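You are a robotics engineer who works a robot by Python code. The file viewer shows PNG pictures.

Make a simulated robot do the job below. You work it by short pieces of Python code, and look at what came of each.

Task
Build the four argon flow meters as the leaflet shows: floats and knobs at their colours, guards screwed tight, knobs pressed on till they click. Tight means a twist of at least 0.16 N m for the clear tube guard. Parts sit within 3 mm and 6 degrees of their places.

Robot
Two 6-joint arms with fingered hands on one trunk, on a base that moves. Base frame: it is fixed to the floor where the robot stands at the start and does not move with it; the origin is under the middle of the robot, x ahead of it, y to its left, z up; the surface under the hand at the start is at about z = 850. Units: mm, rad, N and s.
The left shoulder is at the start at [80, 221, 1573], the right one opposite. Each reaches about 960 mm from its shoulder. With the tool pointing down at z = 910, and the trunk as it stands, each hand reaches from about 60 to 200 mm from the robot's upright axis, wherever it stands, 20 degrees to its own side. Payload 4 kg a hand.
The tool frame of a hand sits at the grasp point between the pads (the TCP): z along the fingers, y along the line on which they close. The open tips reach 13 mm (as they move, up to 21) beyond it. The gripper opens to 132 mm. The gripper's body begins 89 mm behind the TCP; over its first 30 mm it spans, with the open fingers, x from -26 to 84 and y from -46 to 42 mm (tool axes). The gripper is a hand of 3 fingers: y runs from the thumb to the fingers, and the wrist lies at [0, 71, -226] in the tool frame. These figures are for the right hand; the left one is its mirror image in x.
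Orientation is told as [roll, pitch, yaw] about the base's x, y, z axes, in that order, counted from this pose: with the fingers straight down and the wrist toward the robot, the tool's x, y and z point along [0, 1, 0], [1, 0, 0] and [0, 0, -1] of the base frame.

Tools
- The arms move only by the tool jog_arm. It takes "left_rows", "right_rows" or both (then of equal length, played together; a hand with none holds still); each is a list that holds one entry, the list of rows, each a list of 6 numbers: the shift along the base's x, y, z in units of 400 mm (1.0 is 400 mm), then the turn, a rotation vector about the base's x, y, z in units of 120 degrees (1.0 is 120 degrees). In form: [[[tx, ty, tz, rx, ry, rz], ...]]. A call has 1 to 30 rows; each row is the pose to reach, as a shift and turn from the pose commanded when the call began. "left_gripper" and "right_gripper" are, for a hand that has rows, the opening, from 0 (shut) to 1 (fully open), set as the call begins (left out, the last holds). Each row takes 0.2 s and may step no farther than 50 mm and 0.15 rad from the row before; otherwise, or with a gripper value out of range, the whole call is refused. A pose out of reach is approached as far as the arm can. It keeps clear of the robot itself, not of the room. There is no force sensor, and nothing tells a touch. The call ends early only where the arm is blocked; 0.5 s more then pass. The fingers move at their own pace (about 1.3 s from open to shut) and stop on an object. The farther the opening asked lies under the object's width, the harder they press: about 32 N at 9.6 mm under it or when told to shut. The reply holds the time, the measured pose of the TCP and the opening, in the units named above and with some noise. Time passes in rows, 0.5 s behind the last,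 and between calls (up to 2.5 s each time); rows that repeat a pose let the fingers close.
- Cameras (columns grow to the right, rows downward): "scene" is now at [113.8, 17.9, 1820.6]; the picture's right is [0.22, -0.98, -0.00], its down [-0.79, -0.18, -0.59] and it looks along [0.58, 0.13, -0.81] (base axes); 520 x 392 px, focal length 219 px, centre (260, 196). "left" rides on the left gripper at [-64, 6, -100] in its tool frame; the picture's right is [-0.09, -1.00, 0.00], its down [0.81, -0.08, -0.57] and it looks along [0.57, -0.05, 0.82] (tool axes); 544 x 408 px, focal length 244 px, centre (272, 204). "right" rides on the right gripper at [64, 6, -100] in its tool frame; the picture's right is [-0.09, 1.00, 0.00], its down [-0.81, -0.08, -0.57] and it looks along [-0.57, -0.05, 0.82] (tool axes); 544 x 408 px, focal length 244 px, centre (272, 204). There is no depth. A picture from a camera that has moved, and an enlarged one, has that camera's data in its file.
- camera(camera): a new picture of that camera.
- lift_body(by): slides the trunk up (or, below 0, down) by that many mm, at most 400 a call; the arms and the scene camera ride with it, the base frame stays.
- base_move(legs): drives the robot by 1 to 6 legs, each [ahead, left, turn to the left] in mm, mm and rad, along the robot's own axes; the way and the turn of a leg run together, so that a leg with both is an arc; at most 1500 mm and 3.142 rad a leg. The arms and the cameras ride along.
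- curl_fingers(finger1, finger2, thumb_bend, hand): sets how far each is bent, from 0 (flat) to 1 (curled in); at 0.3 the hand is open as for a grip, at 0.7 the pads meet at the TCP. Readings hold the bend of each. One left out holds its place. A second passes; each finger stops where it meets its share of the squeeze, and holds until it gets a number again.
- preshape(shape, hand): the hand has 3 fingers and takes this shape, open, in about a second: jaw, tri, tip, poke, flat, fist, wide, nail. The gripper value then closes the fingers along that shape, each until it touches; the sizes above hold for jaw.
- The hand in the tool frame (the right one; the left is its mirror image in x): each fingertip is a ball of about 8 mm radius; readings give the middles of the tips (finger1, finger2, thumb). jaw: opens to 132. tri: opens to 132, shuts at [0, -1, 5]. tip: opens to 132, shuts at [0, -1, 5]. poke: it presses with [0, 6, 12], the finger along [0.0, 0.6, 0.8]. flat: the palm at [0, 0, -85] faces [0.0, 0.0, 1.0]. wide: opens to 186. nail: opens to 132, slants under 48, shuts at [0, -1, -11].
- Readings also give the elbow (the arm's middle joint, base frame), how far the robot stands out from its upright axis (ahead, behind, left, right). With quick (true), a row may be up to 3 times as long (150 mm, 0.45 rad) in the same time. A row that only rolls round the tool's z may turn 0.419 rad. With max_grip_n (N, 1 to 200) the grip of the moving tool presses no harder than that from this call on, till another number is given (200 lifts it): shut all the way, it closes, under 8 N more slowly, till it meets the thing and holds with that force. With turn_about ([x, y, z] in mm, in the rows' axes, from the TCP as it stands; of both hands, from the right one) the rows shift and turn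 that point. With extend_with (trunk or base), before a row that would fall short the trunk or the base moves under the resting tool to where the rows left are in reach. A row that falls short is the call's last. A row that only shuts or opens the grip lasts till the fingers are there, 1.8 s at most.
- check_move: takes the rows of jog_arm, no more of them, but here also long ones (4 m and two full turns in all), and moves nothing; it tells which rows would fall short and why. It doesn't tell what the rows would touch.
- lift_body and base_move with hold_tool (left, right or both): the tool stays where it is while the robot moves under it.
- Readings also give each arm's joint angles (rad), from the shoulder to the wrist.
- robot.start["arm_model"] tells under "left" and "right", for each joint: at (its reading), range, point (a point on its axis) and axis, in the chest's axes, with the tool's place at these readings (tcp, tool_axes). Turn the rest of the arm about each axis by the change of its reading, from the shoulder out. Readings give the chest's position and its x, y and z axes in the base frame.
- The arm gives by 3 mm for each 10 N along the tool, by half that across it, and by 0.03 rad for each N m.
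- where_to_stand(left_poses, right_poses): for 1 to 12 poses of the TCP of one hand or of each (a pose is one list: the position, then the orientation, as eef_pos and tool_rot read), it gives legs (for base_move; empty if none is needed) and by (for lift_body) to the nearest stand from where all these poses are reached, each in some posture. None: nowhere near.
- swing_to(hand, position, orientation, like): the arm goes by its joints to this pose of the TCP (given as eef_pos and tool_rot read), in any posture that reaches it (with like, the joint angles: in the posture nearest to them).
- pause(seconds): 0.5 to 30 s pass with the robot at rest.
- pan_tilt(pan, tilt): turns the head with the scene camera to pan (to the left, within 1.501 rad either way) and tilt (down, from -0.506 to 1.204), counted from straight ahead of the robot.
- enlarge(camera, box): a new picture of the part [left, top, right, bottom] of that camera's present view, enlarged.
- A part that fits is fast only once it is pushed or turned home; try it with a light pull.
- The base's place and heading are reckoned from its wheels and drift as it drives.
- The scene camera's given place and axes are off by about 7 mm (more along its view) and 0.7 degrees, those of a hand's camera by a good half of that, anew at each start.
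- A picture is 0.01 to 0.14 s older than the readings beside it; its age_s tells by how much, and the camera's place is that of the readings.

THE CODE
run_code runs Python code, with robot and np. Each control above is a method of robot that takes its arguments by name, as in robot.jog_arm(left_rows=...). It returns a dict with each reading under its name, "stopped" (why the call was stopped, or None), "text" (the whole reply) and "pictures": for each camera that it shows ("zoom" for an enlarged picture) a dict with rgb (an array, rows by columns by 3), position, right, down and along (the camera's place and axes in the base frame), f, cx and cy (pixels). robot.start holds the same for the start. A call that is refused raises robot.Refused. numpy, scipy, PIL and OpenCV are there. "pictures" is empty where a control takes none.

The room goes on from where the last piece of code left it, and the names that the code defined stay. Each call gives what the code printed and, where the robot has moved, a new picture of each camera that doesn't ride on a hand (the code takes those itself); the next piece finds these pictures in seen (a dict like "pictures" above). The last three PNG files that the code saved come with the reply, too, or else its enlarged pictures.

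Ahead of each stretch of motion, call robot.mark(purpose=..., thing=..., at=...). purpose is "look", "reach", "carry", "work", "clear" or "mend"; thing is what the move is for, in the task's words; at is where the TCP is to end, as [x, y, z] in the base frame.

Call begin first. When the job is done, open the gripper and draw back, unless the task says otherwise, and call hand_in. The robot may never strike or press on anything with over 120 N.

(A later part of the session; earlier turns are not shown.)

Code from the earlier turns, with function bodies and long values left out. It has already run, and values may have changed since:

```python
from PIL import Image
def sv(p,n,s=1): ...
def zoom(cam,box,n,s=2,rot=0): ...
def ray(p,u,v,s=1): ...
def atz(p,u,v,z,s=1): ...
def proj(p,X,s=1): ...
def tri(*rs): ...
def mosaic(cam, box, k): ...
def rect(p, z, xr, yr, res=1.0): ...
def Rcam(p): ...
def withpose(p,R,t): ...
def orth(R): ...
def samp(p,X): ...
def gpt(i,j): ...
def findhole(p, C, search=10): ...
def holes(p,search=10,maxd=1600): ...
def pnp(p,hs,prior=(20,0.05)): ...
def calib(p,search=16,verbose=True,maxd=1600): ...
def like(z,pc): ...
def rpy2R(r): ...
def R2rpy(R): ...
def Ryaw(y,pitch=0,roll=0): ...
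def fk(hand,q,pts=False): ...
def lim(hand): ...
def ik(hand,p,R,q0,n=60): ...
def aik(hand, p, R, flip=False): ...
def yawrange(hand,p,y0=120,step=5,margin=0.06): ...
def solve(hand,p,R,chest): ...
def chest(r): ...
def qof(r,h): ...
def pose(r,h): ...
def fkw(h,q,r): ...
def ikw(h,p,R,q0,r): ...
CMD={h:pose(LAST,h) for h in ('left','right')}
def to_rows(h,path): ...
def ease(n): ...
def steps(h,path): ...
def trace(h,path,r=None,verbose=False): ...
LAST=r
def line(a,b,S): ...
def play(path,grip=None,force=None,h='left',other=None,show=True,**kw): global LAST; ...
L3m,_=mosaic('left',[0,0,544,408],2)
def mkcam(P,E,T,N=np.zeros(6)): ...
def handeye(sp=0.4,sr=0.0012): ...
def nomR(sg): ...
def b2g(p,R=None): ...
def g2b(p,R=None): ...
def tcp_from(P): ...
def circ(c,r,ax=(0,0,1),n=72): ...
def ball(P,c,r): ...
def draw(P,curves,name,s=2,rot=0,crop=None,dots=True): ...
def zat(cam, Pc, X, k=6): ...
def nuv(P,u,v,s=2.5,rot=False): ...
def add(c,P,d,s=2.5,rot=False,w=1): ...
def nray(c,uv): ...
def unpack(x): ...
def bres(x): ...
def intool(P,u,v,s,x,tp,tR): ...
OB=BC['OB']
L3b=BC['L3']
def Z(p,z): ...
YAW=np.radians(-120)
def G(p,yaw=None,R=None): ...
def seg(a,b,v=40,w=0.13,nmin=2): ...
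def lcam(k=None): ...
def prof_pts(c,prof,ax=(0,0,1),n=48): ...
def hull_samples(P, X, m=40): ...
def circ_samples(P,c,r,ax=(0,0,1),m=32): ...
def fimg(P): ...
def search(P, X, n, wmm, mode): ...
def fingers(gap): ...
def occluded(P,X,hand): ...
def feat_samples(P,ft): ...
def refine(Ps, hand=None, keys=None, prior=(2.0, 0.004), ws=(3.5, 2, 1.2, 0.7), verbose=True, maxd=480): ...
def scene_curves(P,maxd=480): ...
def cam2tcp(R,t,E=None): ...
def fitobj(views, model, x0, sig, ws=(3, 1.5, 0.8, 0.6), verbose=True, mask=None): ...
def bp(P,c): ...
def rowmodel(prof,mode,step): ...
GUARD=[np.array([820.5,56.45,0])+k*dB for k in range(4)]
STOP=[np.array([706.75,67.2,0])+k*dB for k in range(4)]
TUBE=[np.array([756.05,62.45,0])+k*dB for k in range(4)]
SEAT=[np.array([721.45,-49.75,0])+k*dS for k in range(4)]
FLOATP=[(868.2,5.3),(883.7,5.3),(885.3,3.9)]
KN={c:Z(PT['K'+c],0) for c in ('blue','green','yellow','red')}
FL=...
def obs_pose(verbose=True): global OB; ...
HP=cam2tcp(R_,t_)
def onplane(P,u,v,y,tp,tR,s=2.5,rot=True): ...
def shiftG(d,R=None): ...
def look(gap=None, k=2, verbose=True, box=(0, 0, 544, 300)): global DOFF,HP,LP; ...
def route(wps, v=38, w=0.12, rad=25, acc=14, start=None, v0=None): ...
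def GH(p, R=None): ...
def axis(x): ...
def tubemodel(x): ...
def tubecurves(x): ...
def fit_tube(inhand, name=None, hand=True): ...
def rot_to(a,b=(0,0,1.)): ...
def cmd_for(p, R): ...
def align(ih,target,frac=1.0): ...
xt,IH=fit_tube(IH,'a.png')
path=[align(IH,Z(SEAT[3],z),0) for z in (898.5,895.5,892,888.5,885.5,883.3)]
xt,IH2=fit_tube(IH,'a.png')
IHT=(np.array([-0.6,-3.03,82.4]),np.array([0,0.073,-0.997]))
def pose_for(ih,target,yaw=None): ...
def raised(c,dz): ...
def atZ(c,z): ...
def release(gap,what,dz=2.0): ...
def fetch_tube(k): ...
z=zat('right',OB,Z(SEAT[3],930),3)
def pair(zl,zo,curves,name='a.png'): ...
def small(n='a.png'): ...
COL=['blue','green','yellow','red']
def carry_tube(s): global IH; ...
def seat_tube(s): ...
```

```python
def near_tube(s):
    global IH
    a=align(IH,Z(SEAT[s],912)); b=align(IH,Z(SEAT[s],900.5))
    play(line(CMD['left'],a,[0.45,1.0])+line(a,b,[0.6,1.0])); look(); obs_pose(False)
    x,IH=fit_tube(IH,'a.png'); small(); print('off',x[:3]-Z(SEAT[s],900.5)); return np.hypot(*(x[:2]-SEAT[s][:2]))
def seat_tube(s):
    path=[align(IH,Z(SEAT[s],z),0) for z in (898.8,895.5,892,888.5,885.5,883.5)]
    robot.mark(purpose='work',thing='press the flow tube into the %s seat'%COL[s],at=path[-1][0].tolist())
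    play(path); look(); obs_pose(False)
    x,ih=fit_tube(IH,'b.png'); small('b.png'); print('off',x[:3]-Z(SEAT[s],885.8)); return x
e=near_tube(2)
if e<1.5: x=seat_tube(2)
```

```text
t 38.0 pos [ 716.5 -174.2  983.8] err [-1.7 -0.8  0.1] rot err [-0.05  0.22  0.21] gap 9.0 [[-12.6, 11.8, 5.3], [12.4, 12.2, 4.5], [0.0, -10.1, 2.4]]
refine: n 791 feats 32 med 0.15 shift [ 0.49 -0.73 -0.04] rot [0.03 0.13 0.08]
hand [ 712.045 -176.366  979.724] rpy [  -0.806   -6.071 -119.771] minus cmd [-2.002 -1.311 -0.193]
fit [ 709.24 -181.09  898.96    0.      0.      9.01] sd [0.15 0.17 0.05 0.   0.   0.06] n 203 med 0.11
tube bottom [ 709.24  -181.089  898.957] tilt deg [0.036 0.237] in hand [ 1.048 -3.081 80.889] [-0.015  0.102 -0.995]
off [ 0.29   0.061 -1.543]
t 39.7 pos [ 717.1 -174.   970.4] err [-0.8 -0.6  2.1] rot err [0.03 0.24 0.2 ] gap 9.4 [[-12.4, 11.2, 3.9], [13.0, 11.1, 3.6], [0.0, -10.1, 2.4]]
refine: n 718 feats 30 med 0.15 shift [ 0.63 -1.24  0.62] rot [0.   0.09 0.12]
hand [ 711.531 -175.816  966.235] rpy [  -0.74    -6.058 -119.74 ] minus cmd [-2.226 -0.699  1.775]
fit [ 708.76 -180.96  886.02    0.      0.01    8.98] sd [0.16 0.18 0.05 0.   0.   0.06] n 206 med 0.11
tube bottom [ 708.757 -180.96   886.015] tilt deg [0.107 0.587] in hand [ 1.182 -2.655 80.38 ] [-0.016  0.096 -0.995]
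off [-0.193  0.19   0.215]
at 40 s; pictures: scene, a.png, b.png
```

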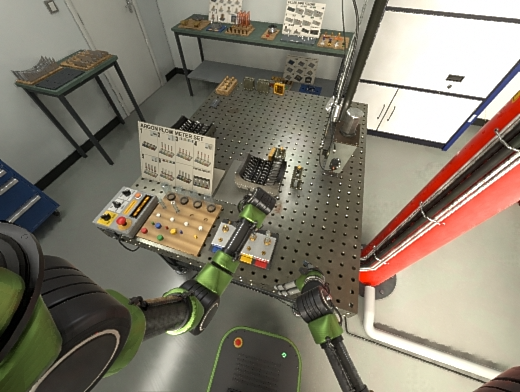

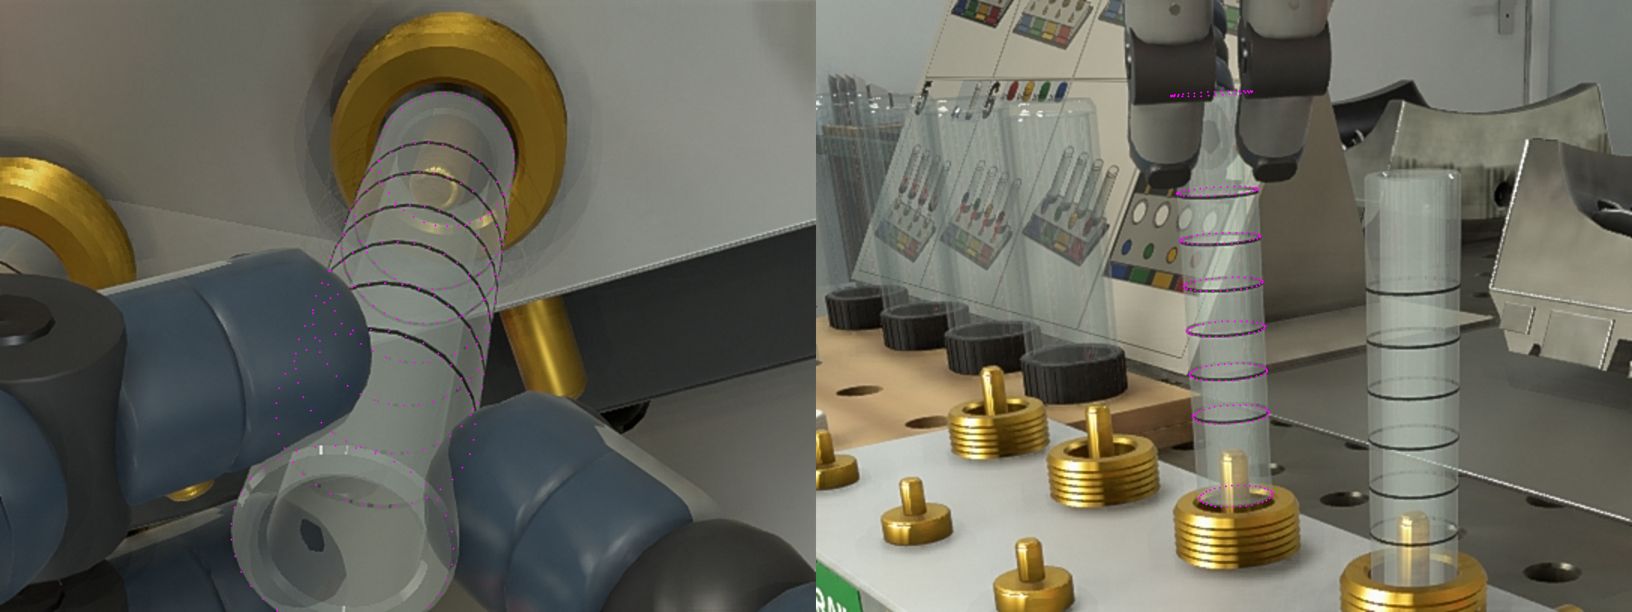

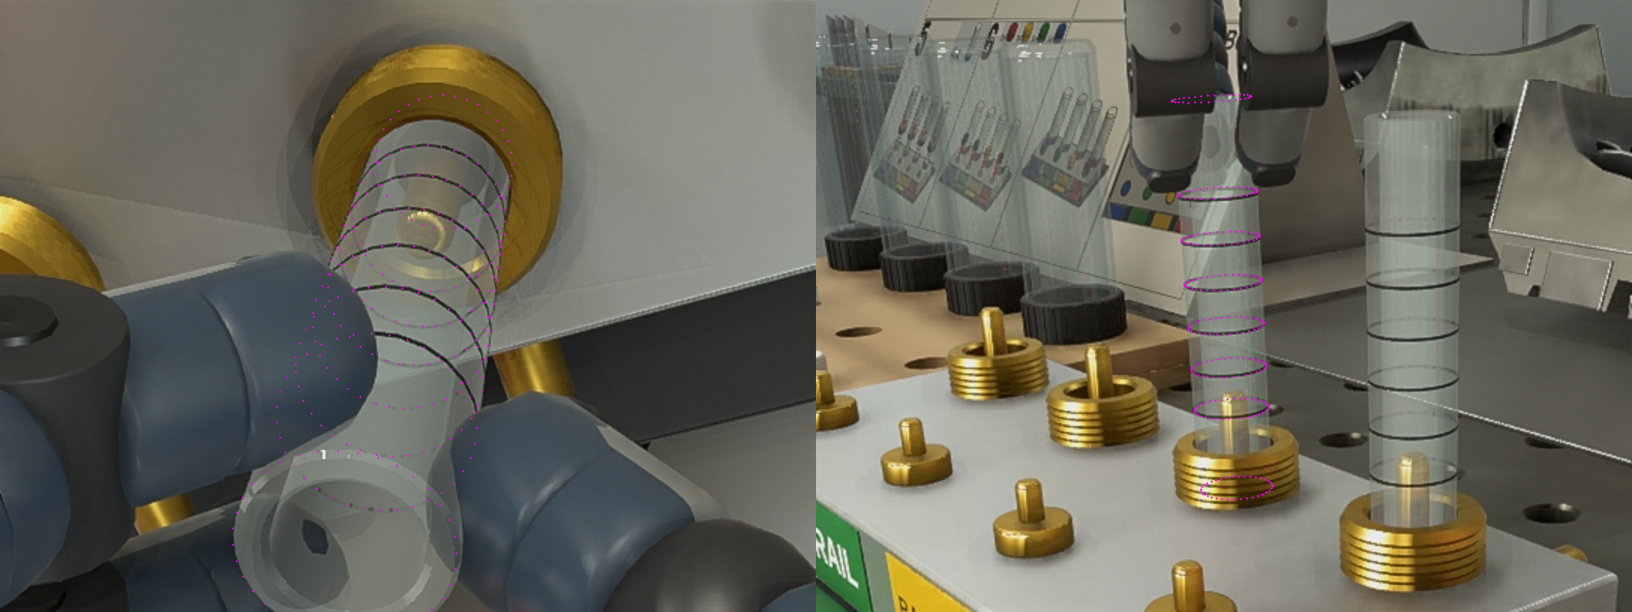

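```python
IHT=(np.array([-0.3,-3.4,81.7]),np.array([-0.004,0.08,-0.997]))
DOFF=np.array([-2.0,0.2,0.1])
release(32,'flow tube in the yellow seat')
p,R=fetch_tube(2)
assert np.hypot(*(HP[0]-p)[:2])<1.6
DOFF=np.array([-2.1,-1.0,0.8])
carry_tube(1)
```

```text
16 (np.float64(0.31), array([ 0.48 ,  0.473,  1.094, -0.371, -1.062, -2.474]))
t 44.9 pos [774.5 215.5 943.8] err [-2.4  1.5  0.7] rot err [-0.2  -0.02  0.1 ] gap 29.7 [[-12.2, 23.6, 6.8], [12.3, 23.8, 5.5], [0.3, -25.0, 5.1]]
refine: n 288 feats 10 med 0.13 shift [ 0.36  0.58 -0.27] rot [0.09 0.1  0.06]
hand [771.757 213.166 938.654] rpy [  -0.349   -4.582 -119.919] minus cmd [-2.409  1.005 -0.654]
grasp error [-0.409  0.805 -0.754]
t 46.3 pos [774.8 215.1 943.5] err [-2.1  1.1  0.4] rot err [-0.17  0.03  0.1 ] gap 7.1 [[-12.0, 10.6, 4.6], [11.4, 11.5, 5.8], [-0.5, -10.4, 3.5]]
14 (np.float64(0.35), array([-0.169,  0.167,  1.705, -0.578, -1.627, -2.03 ]))
t 50.2 pos [ 723.4 -109.8 1001.2] err [0.1 0.6 1.5] rot err [-0.02  0.08  0.03] gap 7.5 [[-12.0, 10.6, 4.6], [11.4, 11.5, 5.8], [-0.5, -10.4, 3.5]]
refine: n 721 feats 30 med 0.14 shift [ 1.6   0.79 -0.05] rot [0.05 0.09 0.03]
hand [ 718.565 -111.541  996.973] rpy [  -0.333   -4.596 -119.947] minus cmd [-0.85   0.498  1.064]
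fit [ 716.22 -112.8   917.56   -0.     -0.03    8.93] sd [0.17 0.19 0.04 0.   0.   0.07] n 202 med 0.13
tube bottom [ 716.224 -112.8    917.56 ] tilt deg [-0.111 -1.65 ] in hand [-0.94  -4.112 79.345] [ 0.007  0.106 -0.994]
off [1.024 2.65  2.56 ]
at 50 s; pictures: scene, a.png
```

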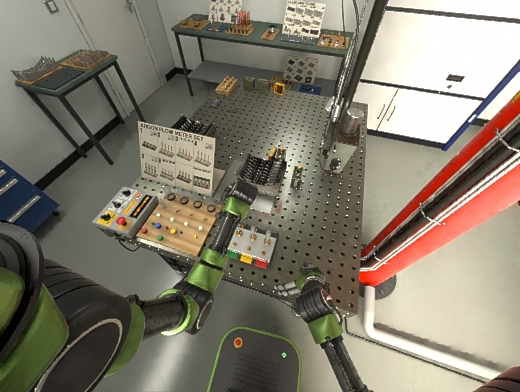

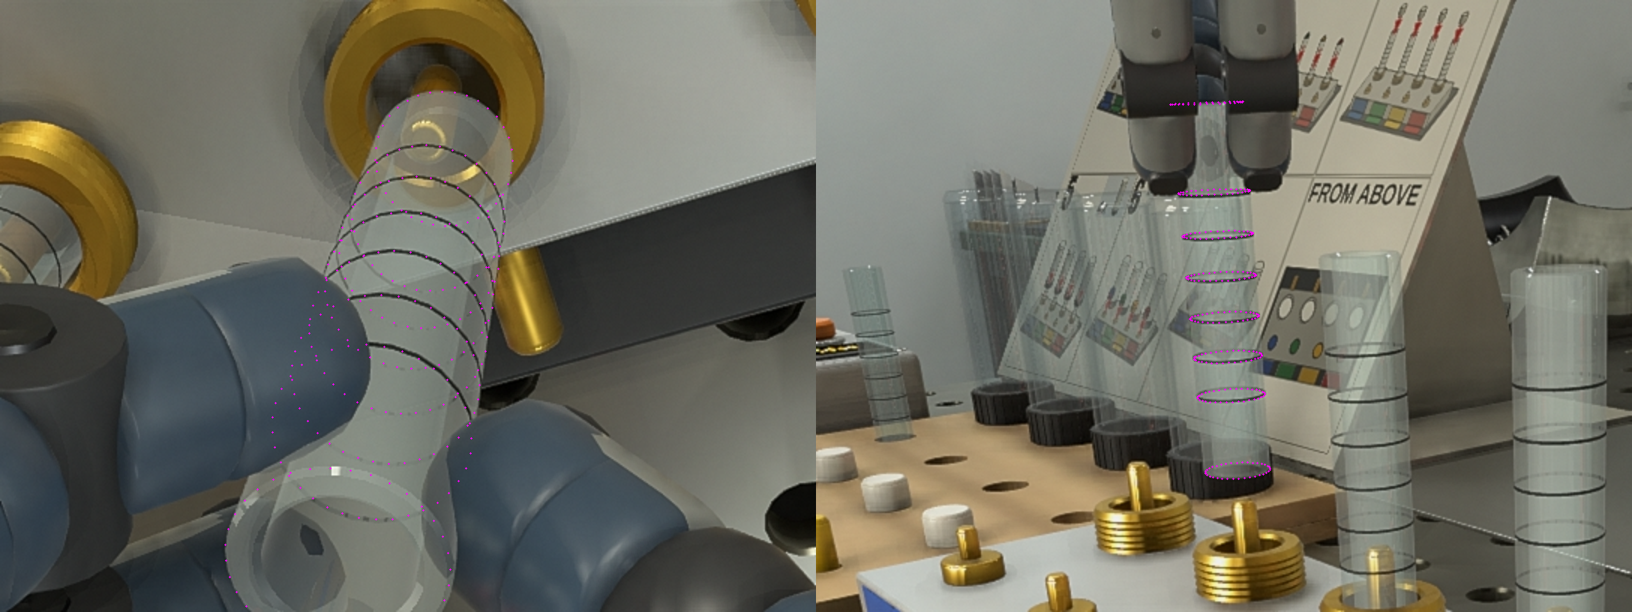

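```python
e=near_tube(1)
if e<1.5: x=seat_tube(1)
```

```text
t 51.5 pos [ 722.  -110.6  984.8] err [-0.5  0.1  2.2] rot err [-0.18  0.15  0.1 ] gap 7.5 [[-12.0, 10.6, 4.6], [11.4, 11.5, 5.8], [-0.5, -10.4, 3.5]]
refine: n 689 feats 31 med 0.14 shift [ 1.16  0.51 -0.02] rot [-0.01  0.16 -0.01]
hand [ 716.911 -112.508  979.201] rpy [   0.408   -6.246 -120.026] minus cmd [-1.635 -0.104  0.427]
fit [ 714.26 -116.33  899.82    0.      0.      8.93] sd [0.16 0.18 0.04 0.   0.   0.06] n 196 med 0.1
tube bottom [ 714.264 -116.334  899.816] tilt deg [0.144 0.232] in hand [-0.942 -4.027 79.413] [ 0.007  0.104 -0.995]
off [-0.936 -0.884 -0.684]
t 53.0 pos [ 722.8 -109.3  969.6] err [-0.6  0.5  3.3] rot err [-0.08  0.1   0.1 ] gap 7.5 [[-12.0, 10.6, 4.6], [11.4, 11.5, 5.8], [-0.5, -10.4, 3.5]]
refine: n 584 feats 25 med 0.13 shift [1.18 1.05 0.86] rot [-0.01  0.03 -0.01]
hand [ 717.902 -111.689  964.871] rpy [   0.49    -6.189 -120.064] minus cmd [-1.579 -0.169  2.413]
fit [ 715.38 -116.02  885.93    0.      0.01    8.94] sd [0.16 0.19 0.05 0.   0.   0.06] n 200 med 0.11
tube bottom [ 715.379 -116.021  885.926] tilt deg [0.129 0.624] in hand [-0.691 -3.527 79.022] [ 0.005  0.097 -0.995]
off [ 0.179 -0.571  0.126]
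at 53 s; pictures: scene, a.png, b.png
```

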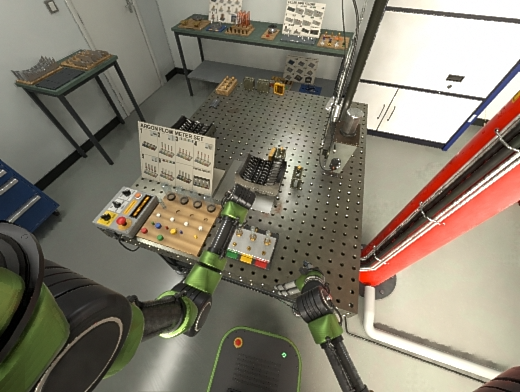

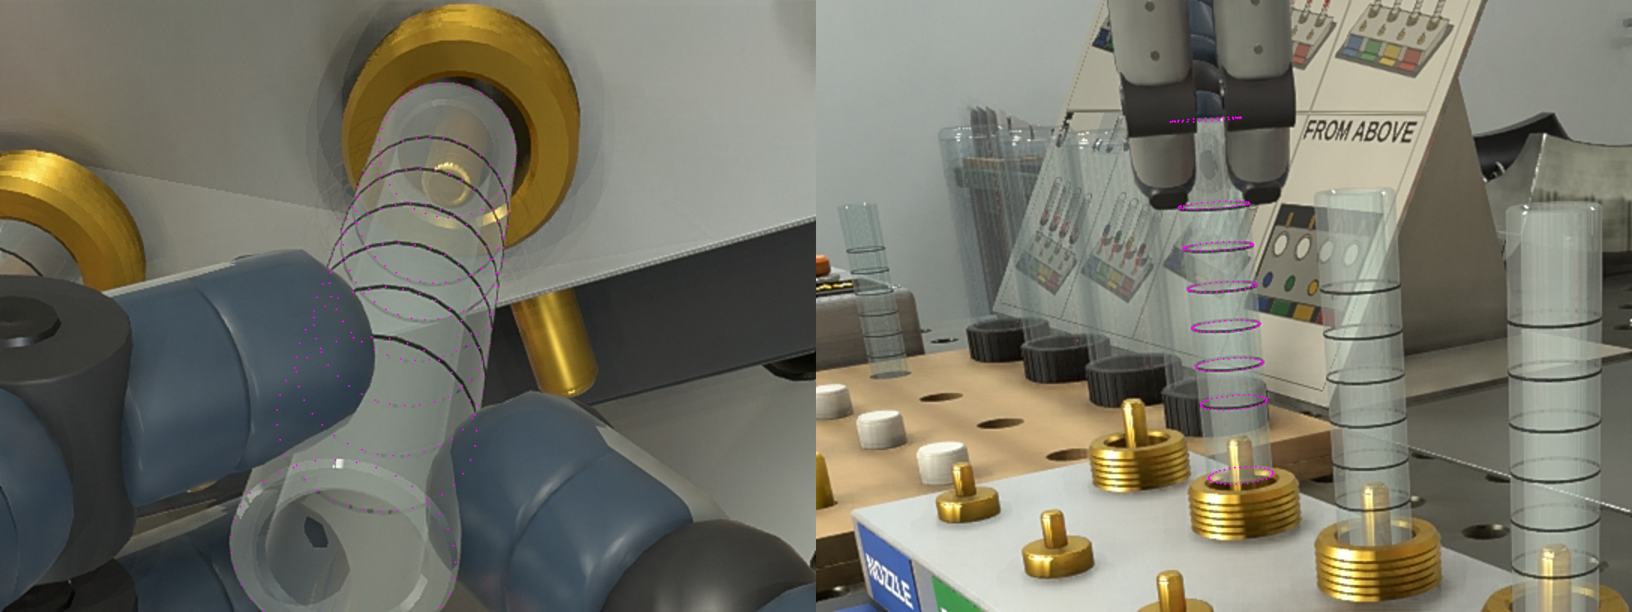

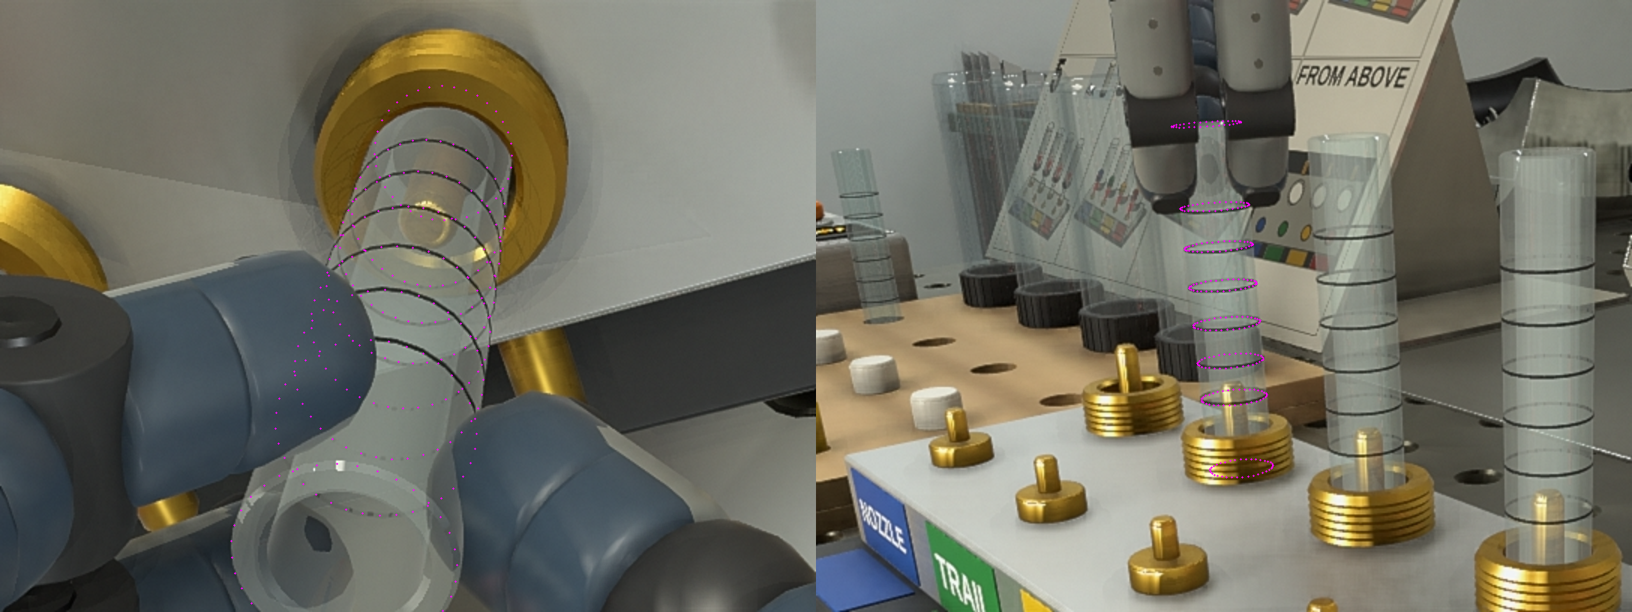

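```python
IHT=(np.array([-0.3,-3.9,81.0]),np.array([0.0,0.095,-0.995]))
DOFF=np.array([-2.3,0.8,-0.4])
release(32,'flow tube in the green seat')
p,R=fetch_tube(3)
assert np.hypot(*(HP[0]-p)[:2])<1.6
DOFF=np.array([-1.5,-0.1,2.0])
carry_tube(0)
```

```text
16 (np.float64(0.39), array([ 0.588,  0.649,  0.798, -0.324, -0.923, -2.552]))
t 58.7 pos [780.9 287.3 942.2] err [-3.1 -0.7 -0.7] rot err [-0.08 -0.15  0.  ] gap 33.2 [[-12.4, 24.0, 5.7], [11.3, 24.4, 5.4], [-0.4, -25.2, 3.6]]
refine: n 277 feats 10 med 0.14 shift [ 0.    0.03 -0.93] rot [ 0.   -0.01 -0.11]
hand [778.147 286.024 937.638] rpy [   0.072   -5.495 -120.09 ] minus cmd [-3.371 -0.031 -1.466]
grasp error [-1.071 -0.831 -1.066]
t 60.4 pos [781.3 287.2 942.6] err [-2.7 -0.8 -0.3] rot err [-0.08 -0.15  0.  ] gap 8.4 [[-11.5, 10.7, 4.8], [11.9, 10.0, 5.5], [0.0, -13.5, 4.8]]
14 (np.float64(0.38), array([-0.012,  0.165,  1.704, -0.519, -1.551, -2.153]))
t 64.5 pos [726.9 -46.4 998.6] err [-1.9 -1.6  0.8] rot err [-0.08 -0.15  0.  ] gap 7.9 [[-11.5, 10.7, 4.8], [11.9, 10.0, 5.5], [0.3, -13.8, 3.0]]
refine: n 600 feats 25 med 0.14 shift [ 0.06  0.09 -1.85] rot [-0.01  0.07 -0.08]
hand [722.726 -47.7   993.639] rpy [  -0.038   -5.469 -120.042] minus cmd [-2.392 -1.205 -0.365]
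fit [719.15 -48.51 913.52   0.01  -0.02   8.99] sd [0.15 0.17 0.04 0.   0.   0.06] n 208 med 0.1
tube bottom [719.155 -48.506 913.516] tilt deg [ 0.833 -1.105] in hand [-2.635 -5.162 79.997] [ 0.022  0.105 -0.994]
off [-2.295  1.244 -1.484]
at 65 s; pictures: scene, a.png
```

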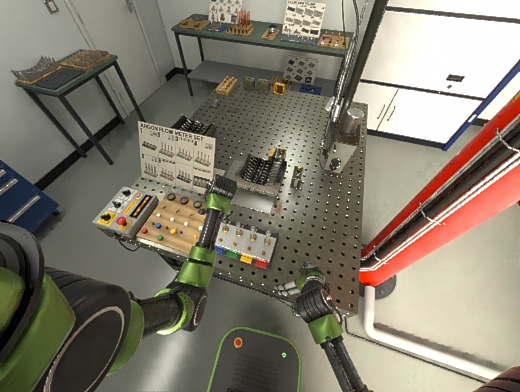

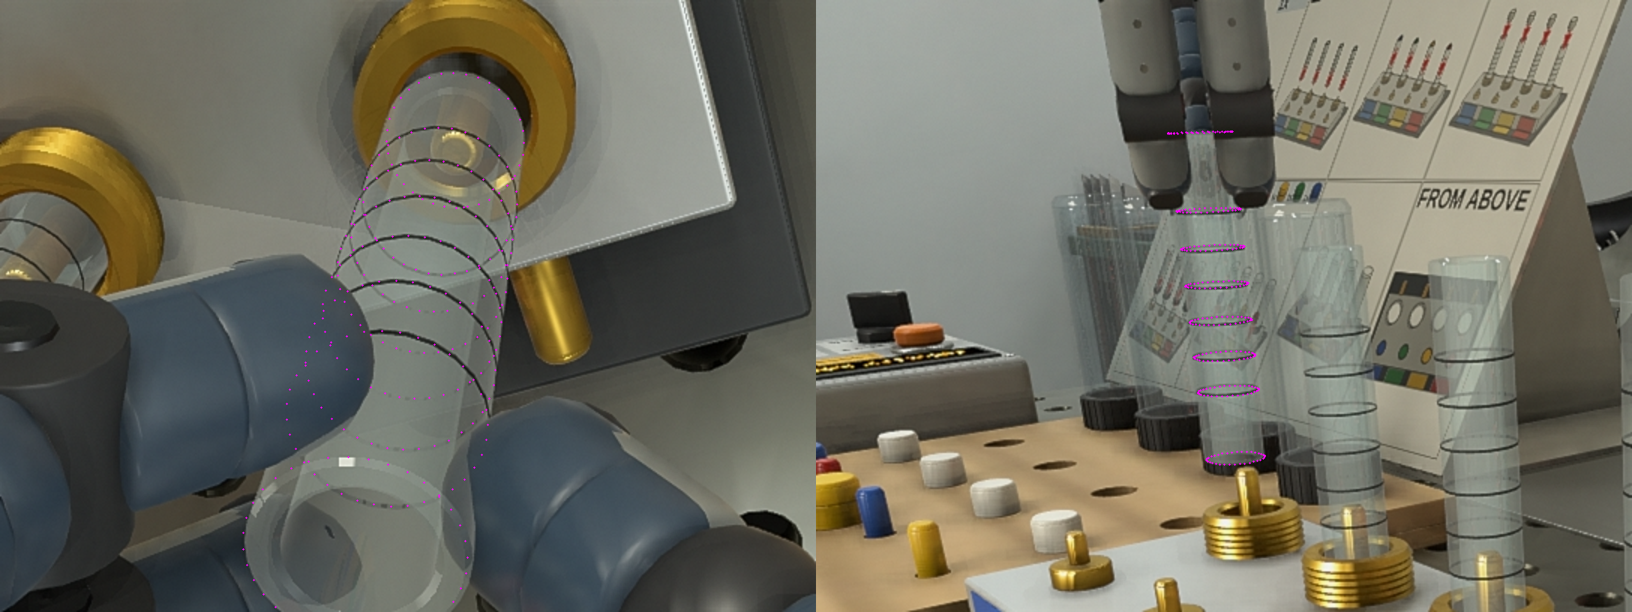

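```python
e=near_tube(0)
if e<1.5: x=seat_tube(0)
```

```text
t 65.8 pos [730.3 -45.6 983.8] err [ 0.4 -1.1 -1. ] rot err [0.1 0.1 0.1] gap 7.9 [[-11.5, 10.7, 4.8], [11.9, 10.0, 5.5], [0.3, -13.8, 3.0]]
refine: n 523 feats 22 med 0.13 shift [ 0.79 -0.62 -2.09] rot [ 0.13  0.15 -0.02]
hand [725.019 -47.514 980.053] rpy [   0.961   -5.91  -120.133] minus cmd [-1.23  -1.321 -0.948]
fit [722.16 -49.59 900.01   0.01  -0.     8.99] sd [0.15 0.16 0.04 0.   0.   0.06] n 211 med 0.11
tube bottom [722.16  -49.586 900.006] tilt deg [ 0.359 -0.146] in hand [-2.772 -5.032 79.919] [ 0.023  0.102 -0.995]
off [ 0.71   0.164 -0.494]
t 67.5 pos [728.4 -44.7 969.1] err [-0.8 -0.1  0.8] rot err [ 0.1   0.23 -0.02] gap 8.6 [[-11.2, 11.0, 3.9], [11.9, 10.0, 5.5], [0.2, -11.9, 3.5]]
refine: n 464 feats 20 med 0.14 shift [ 0.68  0.34 -1.15] rot [ 0.14  0.15 -0.01]
hand [723.646 -46.615 965.398] rpy [   1.015   -5.888 -120.153] minus cmd [-1.893 -0.258  0.902]
fit [721.38 -49.55 885.85  -0.     0.01   8.97] sd [0.15 0.17 0.05 0.   0.   0.05] n 201 med 0.09
tube bottom [721.378 -49.548 885.853] tilt deg [-0.114  0.417] in hand [-1.896 -4.504 79.481] [ 0.012  0.097 -0.995]
off [-0.072  0.202  0.053]
at 68 s; pictures: scene, a.png, b.png
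```

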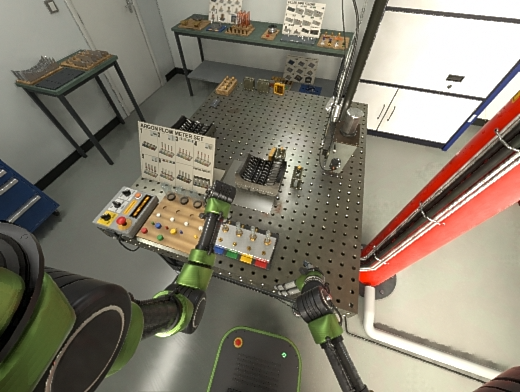

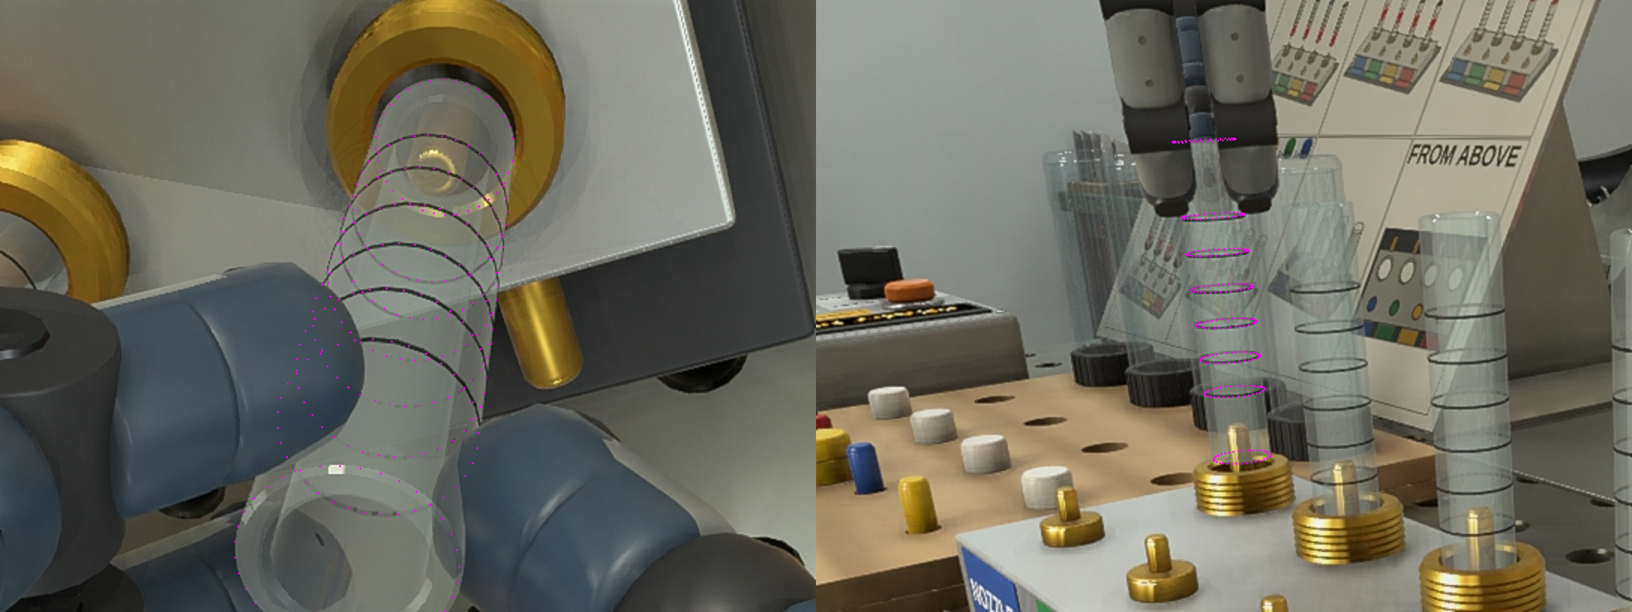

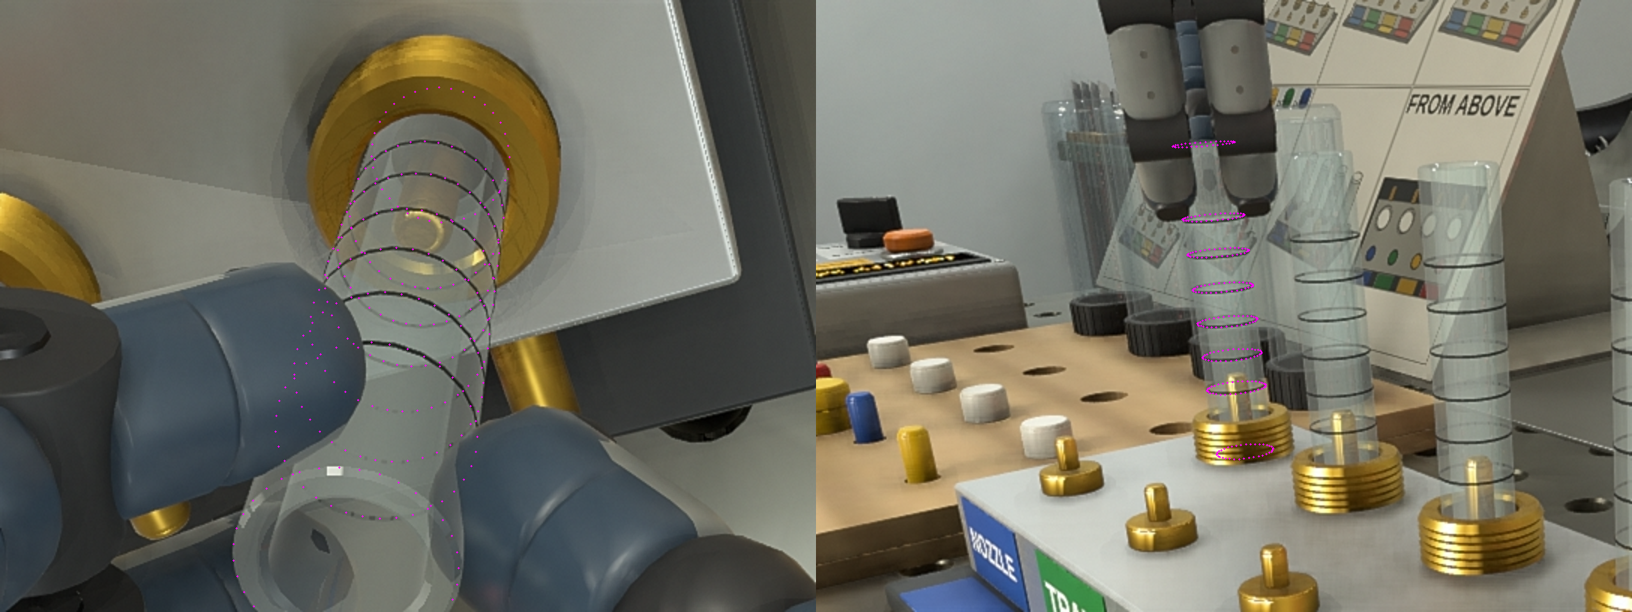

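```python
z=zat('left',LP,HP[0]+HP[1]@[0,5,-5],2); draw(z,[],'a.png',2.5); zfing=z
```

```text
at 68 s; pictures: a.png
```

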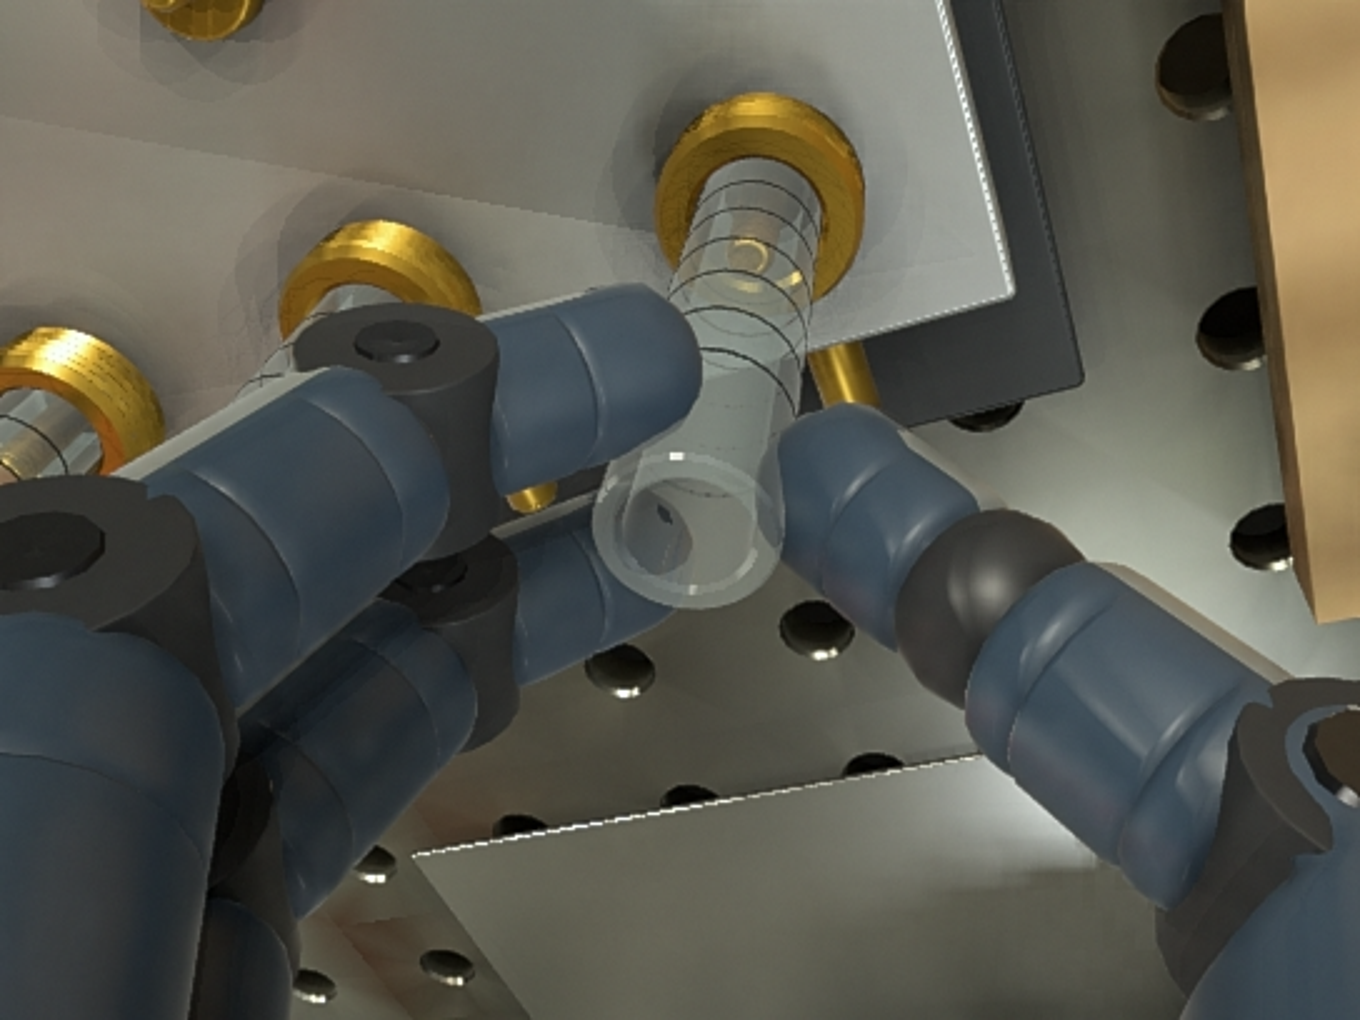

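```python
for n,u,v,x in (('f1 tip',622,362,-12.2),('f1 dip',397,339,-21),('f1 pip',38,544,-22.5),('f2 dip',432,571,2.0),('th tip',852,477,-0.7),('th ip',993,612,-0.7)): print(n,intool(zfing,u,v,2.5,x,*HP))
for n,u,v,x in (('f1 dip',336,332,-21),('f1 pip',188,426,-22.5),('th ip',695,441,-0.7),('th tip',643,402,-0.7),('f1 tip',425,342,-12.2)): print('gap36',n,intool(bp(L3m,'L3'),u,v,1,x,*cam2tcp(Rcam(L3b),L3b['position'])))
print(LAST['left_fingertips'],LAST['left_bend'])
```

```text
f1 tip [-12.2    11.521   1.205]
f1 dip [-21.     28.373 -14.847]
f1 pip [-22.5    41.256 -46.369]
f2 dip [  2.     26.834 -14.793]
th tip [ -0.7   -12.231   2.253]
th ip [ -0.7   -23.277 -18.368]
gap36 f1 dip [-21.     41.396 -16.381]
gap36 f1 pip [-22.5    49.488 -49.728]
gap36 th ip [ -0.7   -35.381 -16.222]
gap36 th tip [ -0.7   -25.894  -1.736]
gap36 f1 tip [-12.2    27.683  -1.043]
[[-11.2, 11.0, 3.9], [11.9, 10.0, 5.5], [0.2, -11.9, 3.5]] [0.69, 0.69, 0.67]
at 68 s; pictures: none, as the robot has not moved
```

```python
def fingers(gap):
    out=[]
    for x in (-12.2,10.8):
        ch=[(x,7.7+0.505*gap,3),(x,23.3+0.5*gap,-14.3-0.058*gap),(x,38.7+0.3*gap,-45.3-0.12*gap),(x,30,-92)]
        out+=[(ch[0],ch[1],8.2),(ch[1],ch[2],9.3),(ch[2],ch[3],11)]
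    ch=[(-0.7,-7.9-0.5*gap,2.2),(-0.7,-19.5-0.44*gap,-18),(-0.7,-42-0.24*gap,-47),(-0.7,-30,-92)]
    return out+[(ch[0],ch[1],8.4),(ch[1],ch[2],9.5),(ch[2],ch[3],12.5)]
def hand_spheres(gap):
    C=[];r=[]
    for a,b,rr in fingers(gap):
        for s in np.linspace(0,1,9): C.append(np.array(a)*(1-s)+np.array(b)*s); r.append(rr)
    for y in (-20,0,20):
        for zz in (-110,-135): C.append(np.array([0,y,zz])); r.append(30)
    for x in (-40,-64): C.append(np.array([x,6,-108])); r.append(22)
    return np.array(C,float),np.array(r)
def clearance(p,R,gap,obst):
    # obst: name -> (centre xy, radius, top z)
    C,r=hand_spheres(gap); W=p+C@R.T; out={}
    for n,(c,rad,top) in obst.items():
        dr=np.hypot(W[:,0]-c[0],W[:,1]-c[1])-(rad-1.2); dz=W[:,2]-(top-1.2)
        d=np.hypot(np.maximum(dr,0),np.maximum(dz,0))+np.minimum(np.maximum(dr,dz),0)-1.2-r
        out[n]=d.min()
    out['board']=(W[:,2]-r).min()-867.7
    n=min(out,key=out.get); return n,round(float(out[n]),1),out
OBST={**{'k'+c:(KN[c],11.85,885.3) for c in KN},**{'stop%d'%k:(STOP[k],8.6,879.9) for k in range(4)},**{'guard%d'%k:(GUARD[k],18,978) for k in range(4)},**{'f'+c:(FL[c],5.3,885.3) for c in FL}}
def float_grasp(c,yaw,tilt=0.1,depth=5.5):
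    ih=(np.array([-0.7,4.7,3.0]),np.array([0,tilt,-1.0])/np.hypot(1,tilt)); return pose_for(ih,Z(FL[c],885.3-depth),np.radians(yaw))
for c in FL:
    print(c)
    for tilt,depth in ((0.1,5.5),(0.18,5.0)):
        row=[]
        for yaw in (-145,-135,-125,-115,-105,-95,-85,-75,-60,-45):
            p,R=float_grasp(c,yaw,tilt,depth); n,d,o=clearance(p,R,12,{k:v for k,v in OBST.items() if k!='f'+c}); o.pop('board'); n=min(o,key=o.get)
            q,ok=ikw('left',*g2b(p,R),qof(LAST,'left'),LAST); L=lim('left'); m=min((q-L[:,0]).min(),(L[:,1]-q).min()) if ok else -1
            row.append('%d:%s %.1f (%.2f)'%(yaw,n[:4],o[n],m))
        print('  ',tilt,'board',round(clearance(p,R,12,{})[1],1),' | '.join(row))
```

```text
yellow
   0.1 board 2.6 -145:stop 16.4 (0.18) | -135:stop 20.0 (0.40) | -125:stop 23.5 (0.60) | -115:stop 23.8 (0.79) | -105:stop 21.5 (0.74) | -95:stop 19.3 (0.65) | -85:stop 17.5 (0.55) | -75:stop 16.1 (0.46) | -60:stop 14.3 (0.32) | -45:stop 13.4 (0.19)
   0.18 board 1.7 -145:stop 15.9 (0.15) | -135:stop 19.8 (0.35) | -125:stop 23.5 (0.55) | -115:stop 23.9 (0.73) | -105:stop 21.5 (0.72) | -95:stop 19.4 (0.64) | -85:stop 17.6 (0.55) | -75:stop 16.3 (0.47) | -60:stop 15.0 (0.35) | -45:stop 14.6 (0.23)
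blue
   0.1 board 2.6 -145:kyel 11.2 (-1.00) | -135:kyel 8.0 (0.22) | -125:kyel 4.2 (0.44) | -115:kyel 0.2 (0.64) | -105:kyel -3.5 (0.83) | -95:kyel -6.3 (0.75) | -85:kyel -7.6 (0.66) | -75:kyel -7.5 (0.56) | -60:kyel -4.6 (0.43) | -45:kyel 0.8 (0.30)
   0.18 board 1.7 -145:kyel 11.1 (-1.00) | -135:kyel 8.0 (0.19) | -125:kyel 4.0 (0.40) | -115:kyel -0.1 (0.59) | -105:kyel -4.0 (0.77) | -95:kyel -7.1 (0.73) | -85:kyel -8.9 (0.65) | -75:kyel -8.8 (0.57) | -60:kyel -5.2 (0.45) | -45:kyel 0.6 (0.33)
red
   0.1 board 2.6 -145:kyel 3.2 (-1.00) | -135:kyel 3.6 (0.07) | -125:kyel 4.7 (0.30) | -115:kblu 2.8 (0.52) | -105:kblu -0.0 (0.72) | -95:kblu -1.5 (0.85) | -85:kblu -1.5 (0.77) | -75:kblu 0.0 (0.68) | -60:kyel 3.8 (0.55) | -45:kyel 5.9 (0.42)
   0.18 board 1.7 -145:kyel 4.6 (-1.00) | -135:kyel 5.2 (0.05) | -125:kblu 5.9 (0.27) | -115:kblu 1.8 (0.47) | -105:kblu -1.3 (0.67) | -95:kblu -2.9 (0.83) | -85:kblu -2.9 (0.76) | -75:kblu -1.2 (0.68) | -60:kblu 3.9 (0.56) | -45:kyel 6.2 (0.44)
green
   0.1 board 2.6 -145:kblu -4.7 (-1.00) | -135:kblu -4.2 (-1.00) | -125:kblu -3.2 (0.19) | -115:kblu -1.3 (0.42) | -105:kblu 1.1 (0.64) | -95:kblu -0.0 (0.85) | -85:kblu -2.3 (0.87) | -75:kblu -3.8 (0.82) | -60:kblu -4.7 (0.70) | -45:kblu -3.6 (0.59)
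   0.18 board 1.7 -145:kblu -3.7 (-1.00) | -135:kblu -3.2 (-1.00) | -125:kblu -1.8 (0.16) | -115:kblu 0.1 (0.38) | -105:kblu 2.4 (0.59) | -95:kblu 1.3 (0.79) | -85:kblu -0.8 (0.82) | -75:kblu -2.5 (0.79) | -60:kblu -3.7 (0.71) | -45:kblu -3.1 (0.60)
at 68 s; pictures: none, as the robot has not moved
```

```python
def floatmodel(x):
    a=axis(x); return [('hull',prof_pts(x[:3],[(0,3.9),(-1.5,5.25),(-x[5]+1.5,5.25),(-x[5],3.9)],a),'edge')]
def goto_float(c,yaw,tilt=0.1,depth=5.5,zc=1006):
    global FG
    FG=float_grasp(c,yaw,tilt,depth); g=GH(*FG); h=raised(g,22)
    path=route([atZ(CMD['left'],zc),atZ(g,min(zc,985)),h],rad=[16,45]); print(len(path),trace('left',path))
    robot.mark(purpose='reach',thing='%s float'%c,at=g[0].tolist())
    play(path); look(); print('hover error',HP[0]-FG[0]-[0,0,22])
    zl=zat('left',LP,Z(FL[c],880),4); zo=zat('right',OB,Z(FL[c],890),6)
    x=fitobj([(zl,(*HP,LAST['left_finger_gap']))],lambda x:[('hull',prof_pts([x[0],x[1],0],[(h,r+x[2]) for h,r in FLOATP]),'edge')],[*FL[c][:2],0],[1.5,1.5,.3],ws=(1.5,1,.6))
    print('float off',x[:2]-FL[c][:2]); FL[c]=Z(x,0); FG=float_grasp(c,yaw,tilt,depth)
    pair(zl,zo,[np.repeat(hull_samples(zl,prof_pts(FL[c],FLOATP))[0],2,0)])
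DOFF=np.array([-1.9,-0.2,0.0])
release(27,'flow tube in the blue seat')
goto_float('yellow',-120)
```

```text
9 (np.float64(0.47), array([ 0.306,  0.037,  1.595, -0.422, -1.202, -2.33 ]))
t 70.8 pos [668.4  76.4 906.9] err [-0.4 -0.8 -1.2] rot err [-0.04  0.09  0.04] gap 26.9 [[-11.5, 21.9, 5.7], [11.9, 21.3, 5.0], [0.1, -22.5, 4.2]]
refine: n 265 feats 11 med 0.13 shift [ 0.86  0.22 -0.27] rot [ 0.08  0.09 -0.  ]
hand [663.791  74.638 902.823] rpy [  -0.184   -5.759 -120.013] minus cmd [-1.702 -1.021 -1.495]
hover error [ 0.198 -0.821 -1.495]
fit [660.5   71.5   -0.03] sd [0.11 0.11 0.07] n 36 med 0.07
float off [-0.003  0.002]
at 71 s; pictures: scene, a.png
```

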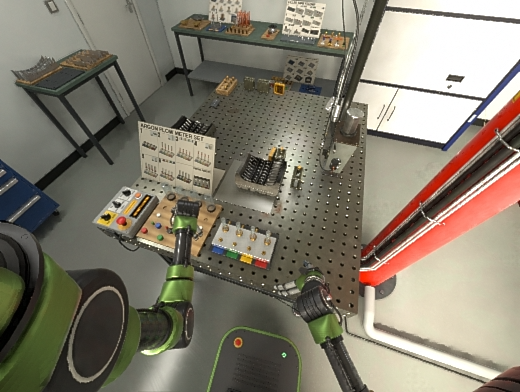

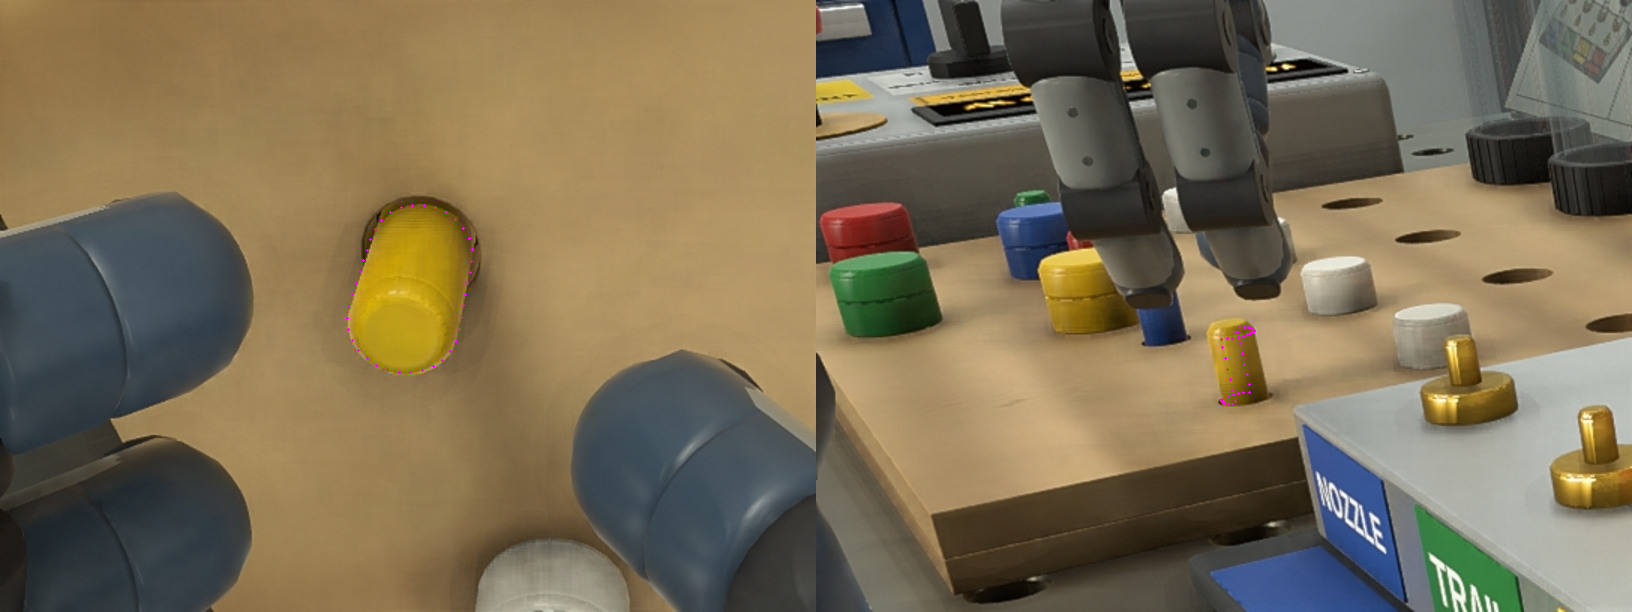

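```python
def down_to(FGp,gap,keepR=True):
    g=cmd_for(FGp[0],HP[1] if keepR else FGp[1]); a=CMD['left']
    path=[(np.array([*(a[0]+(g[0]-a[0])*u)[:2],(a[0]+(g[0]-a[0])*s)[2]]),g[1]) for u,s in ((0.7,0.15),(1,0.5),(1,0.85),(1,1))]
    play(path,grip=gap); look(); e=HP[0]-FGp[0]; print('grasp error',e,'tool',HP[1].T@e); return e
def shot(X,curves=(),name='a.png',kl=4,ko=6):
    zl=zat('left',LP,X,kl); zo=zat('right',OB,X,ko); pair(zl,zo,list(curves),name); return zl,zo
e=down_to(FG,14); shot(Z(FL['yellow'],882),name='a.png')
if np.abs(e).max()<1.3:
    robot.mark(purpose='reach',thing='yellow float (close on it)',at=CMD['left'][0].tolist())
    play([CMD['left']],grip=0,force=3); look(); shot(Z(FL['yellow'],882),name='b.png')
```

```text
t 72.1 pos [667.3  77.7 888.4] err [-1.2 -0.3  0.8] rot err [-0.02  0.01  0.05] gap 12.5 [[-11.7, 14.0, 5.2], [11.8, 15.3, 5.4], [-0.8, -15.9, 3.8]]
refine: n 214 feats 8 med 0.16 shift [1.23 0.01 0.22] rot [0.11 0.1  0.05]
hand [664.138  75.933 883.355] rpy [  -0.137   -5.667 -119.971] minus cmd [-1.156 -0.549 -0.457]
grasp error [0.547 0.472 1.038] tool [ 0.235 -0.576 -1.101]
t 73.4 pos [667.2  77.7 888.4] err [-1.3 -0.3  0.8] rot err [-0.02  0.01  0.05] gap 0.0 [[-11.9, 5.4, 5.5], [12.0, 5.3, 4.6], [0.1, -6.2, 4.1]]
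refine: n 216 feats 8 med 0.15 shift [1.07 0.03 0.21] rot [0.1  0.09 0.04]
hand [663.999  75.939 883.36 ] rpy [  -0.125   -5.669 -119.974] minus cmd [-1.295 -0.543 -0.452]
at 73 s; pictures: scene, a.png, b.png
```

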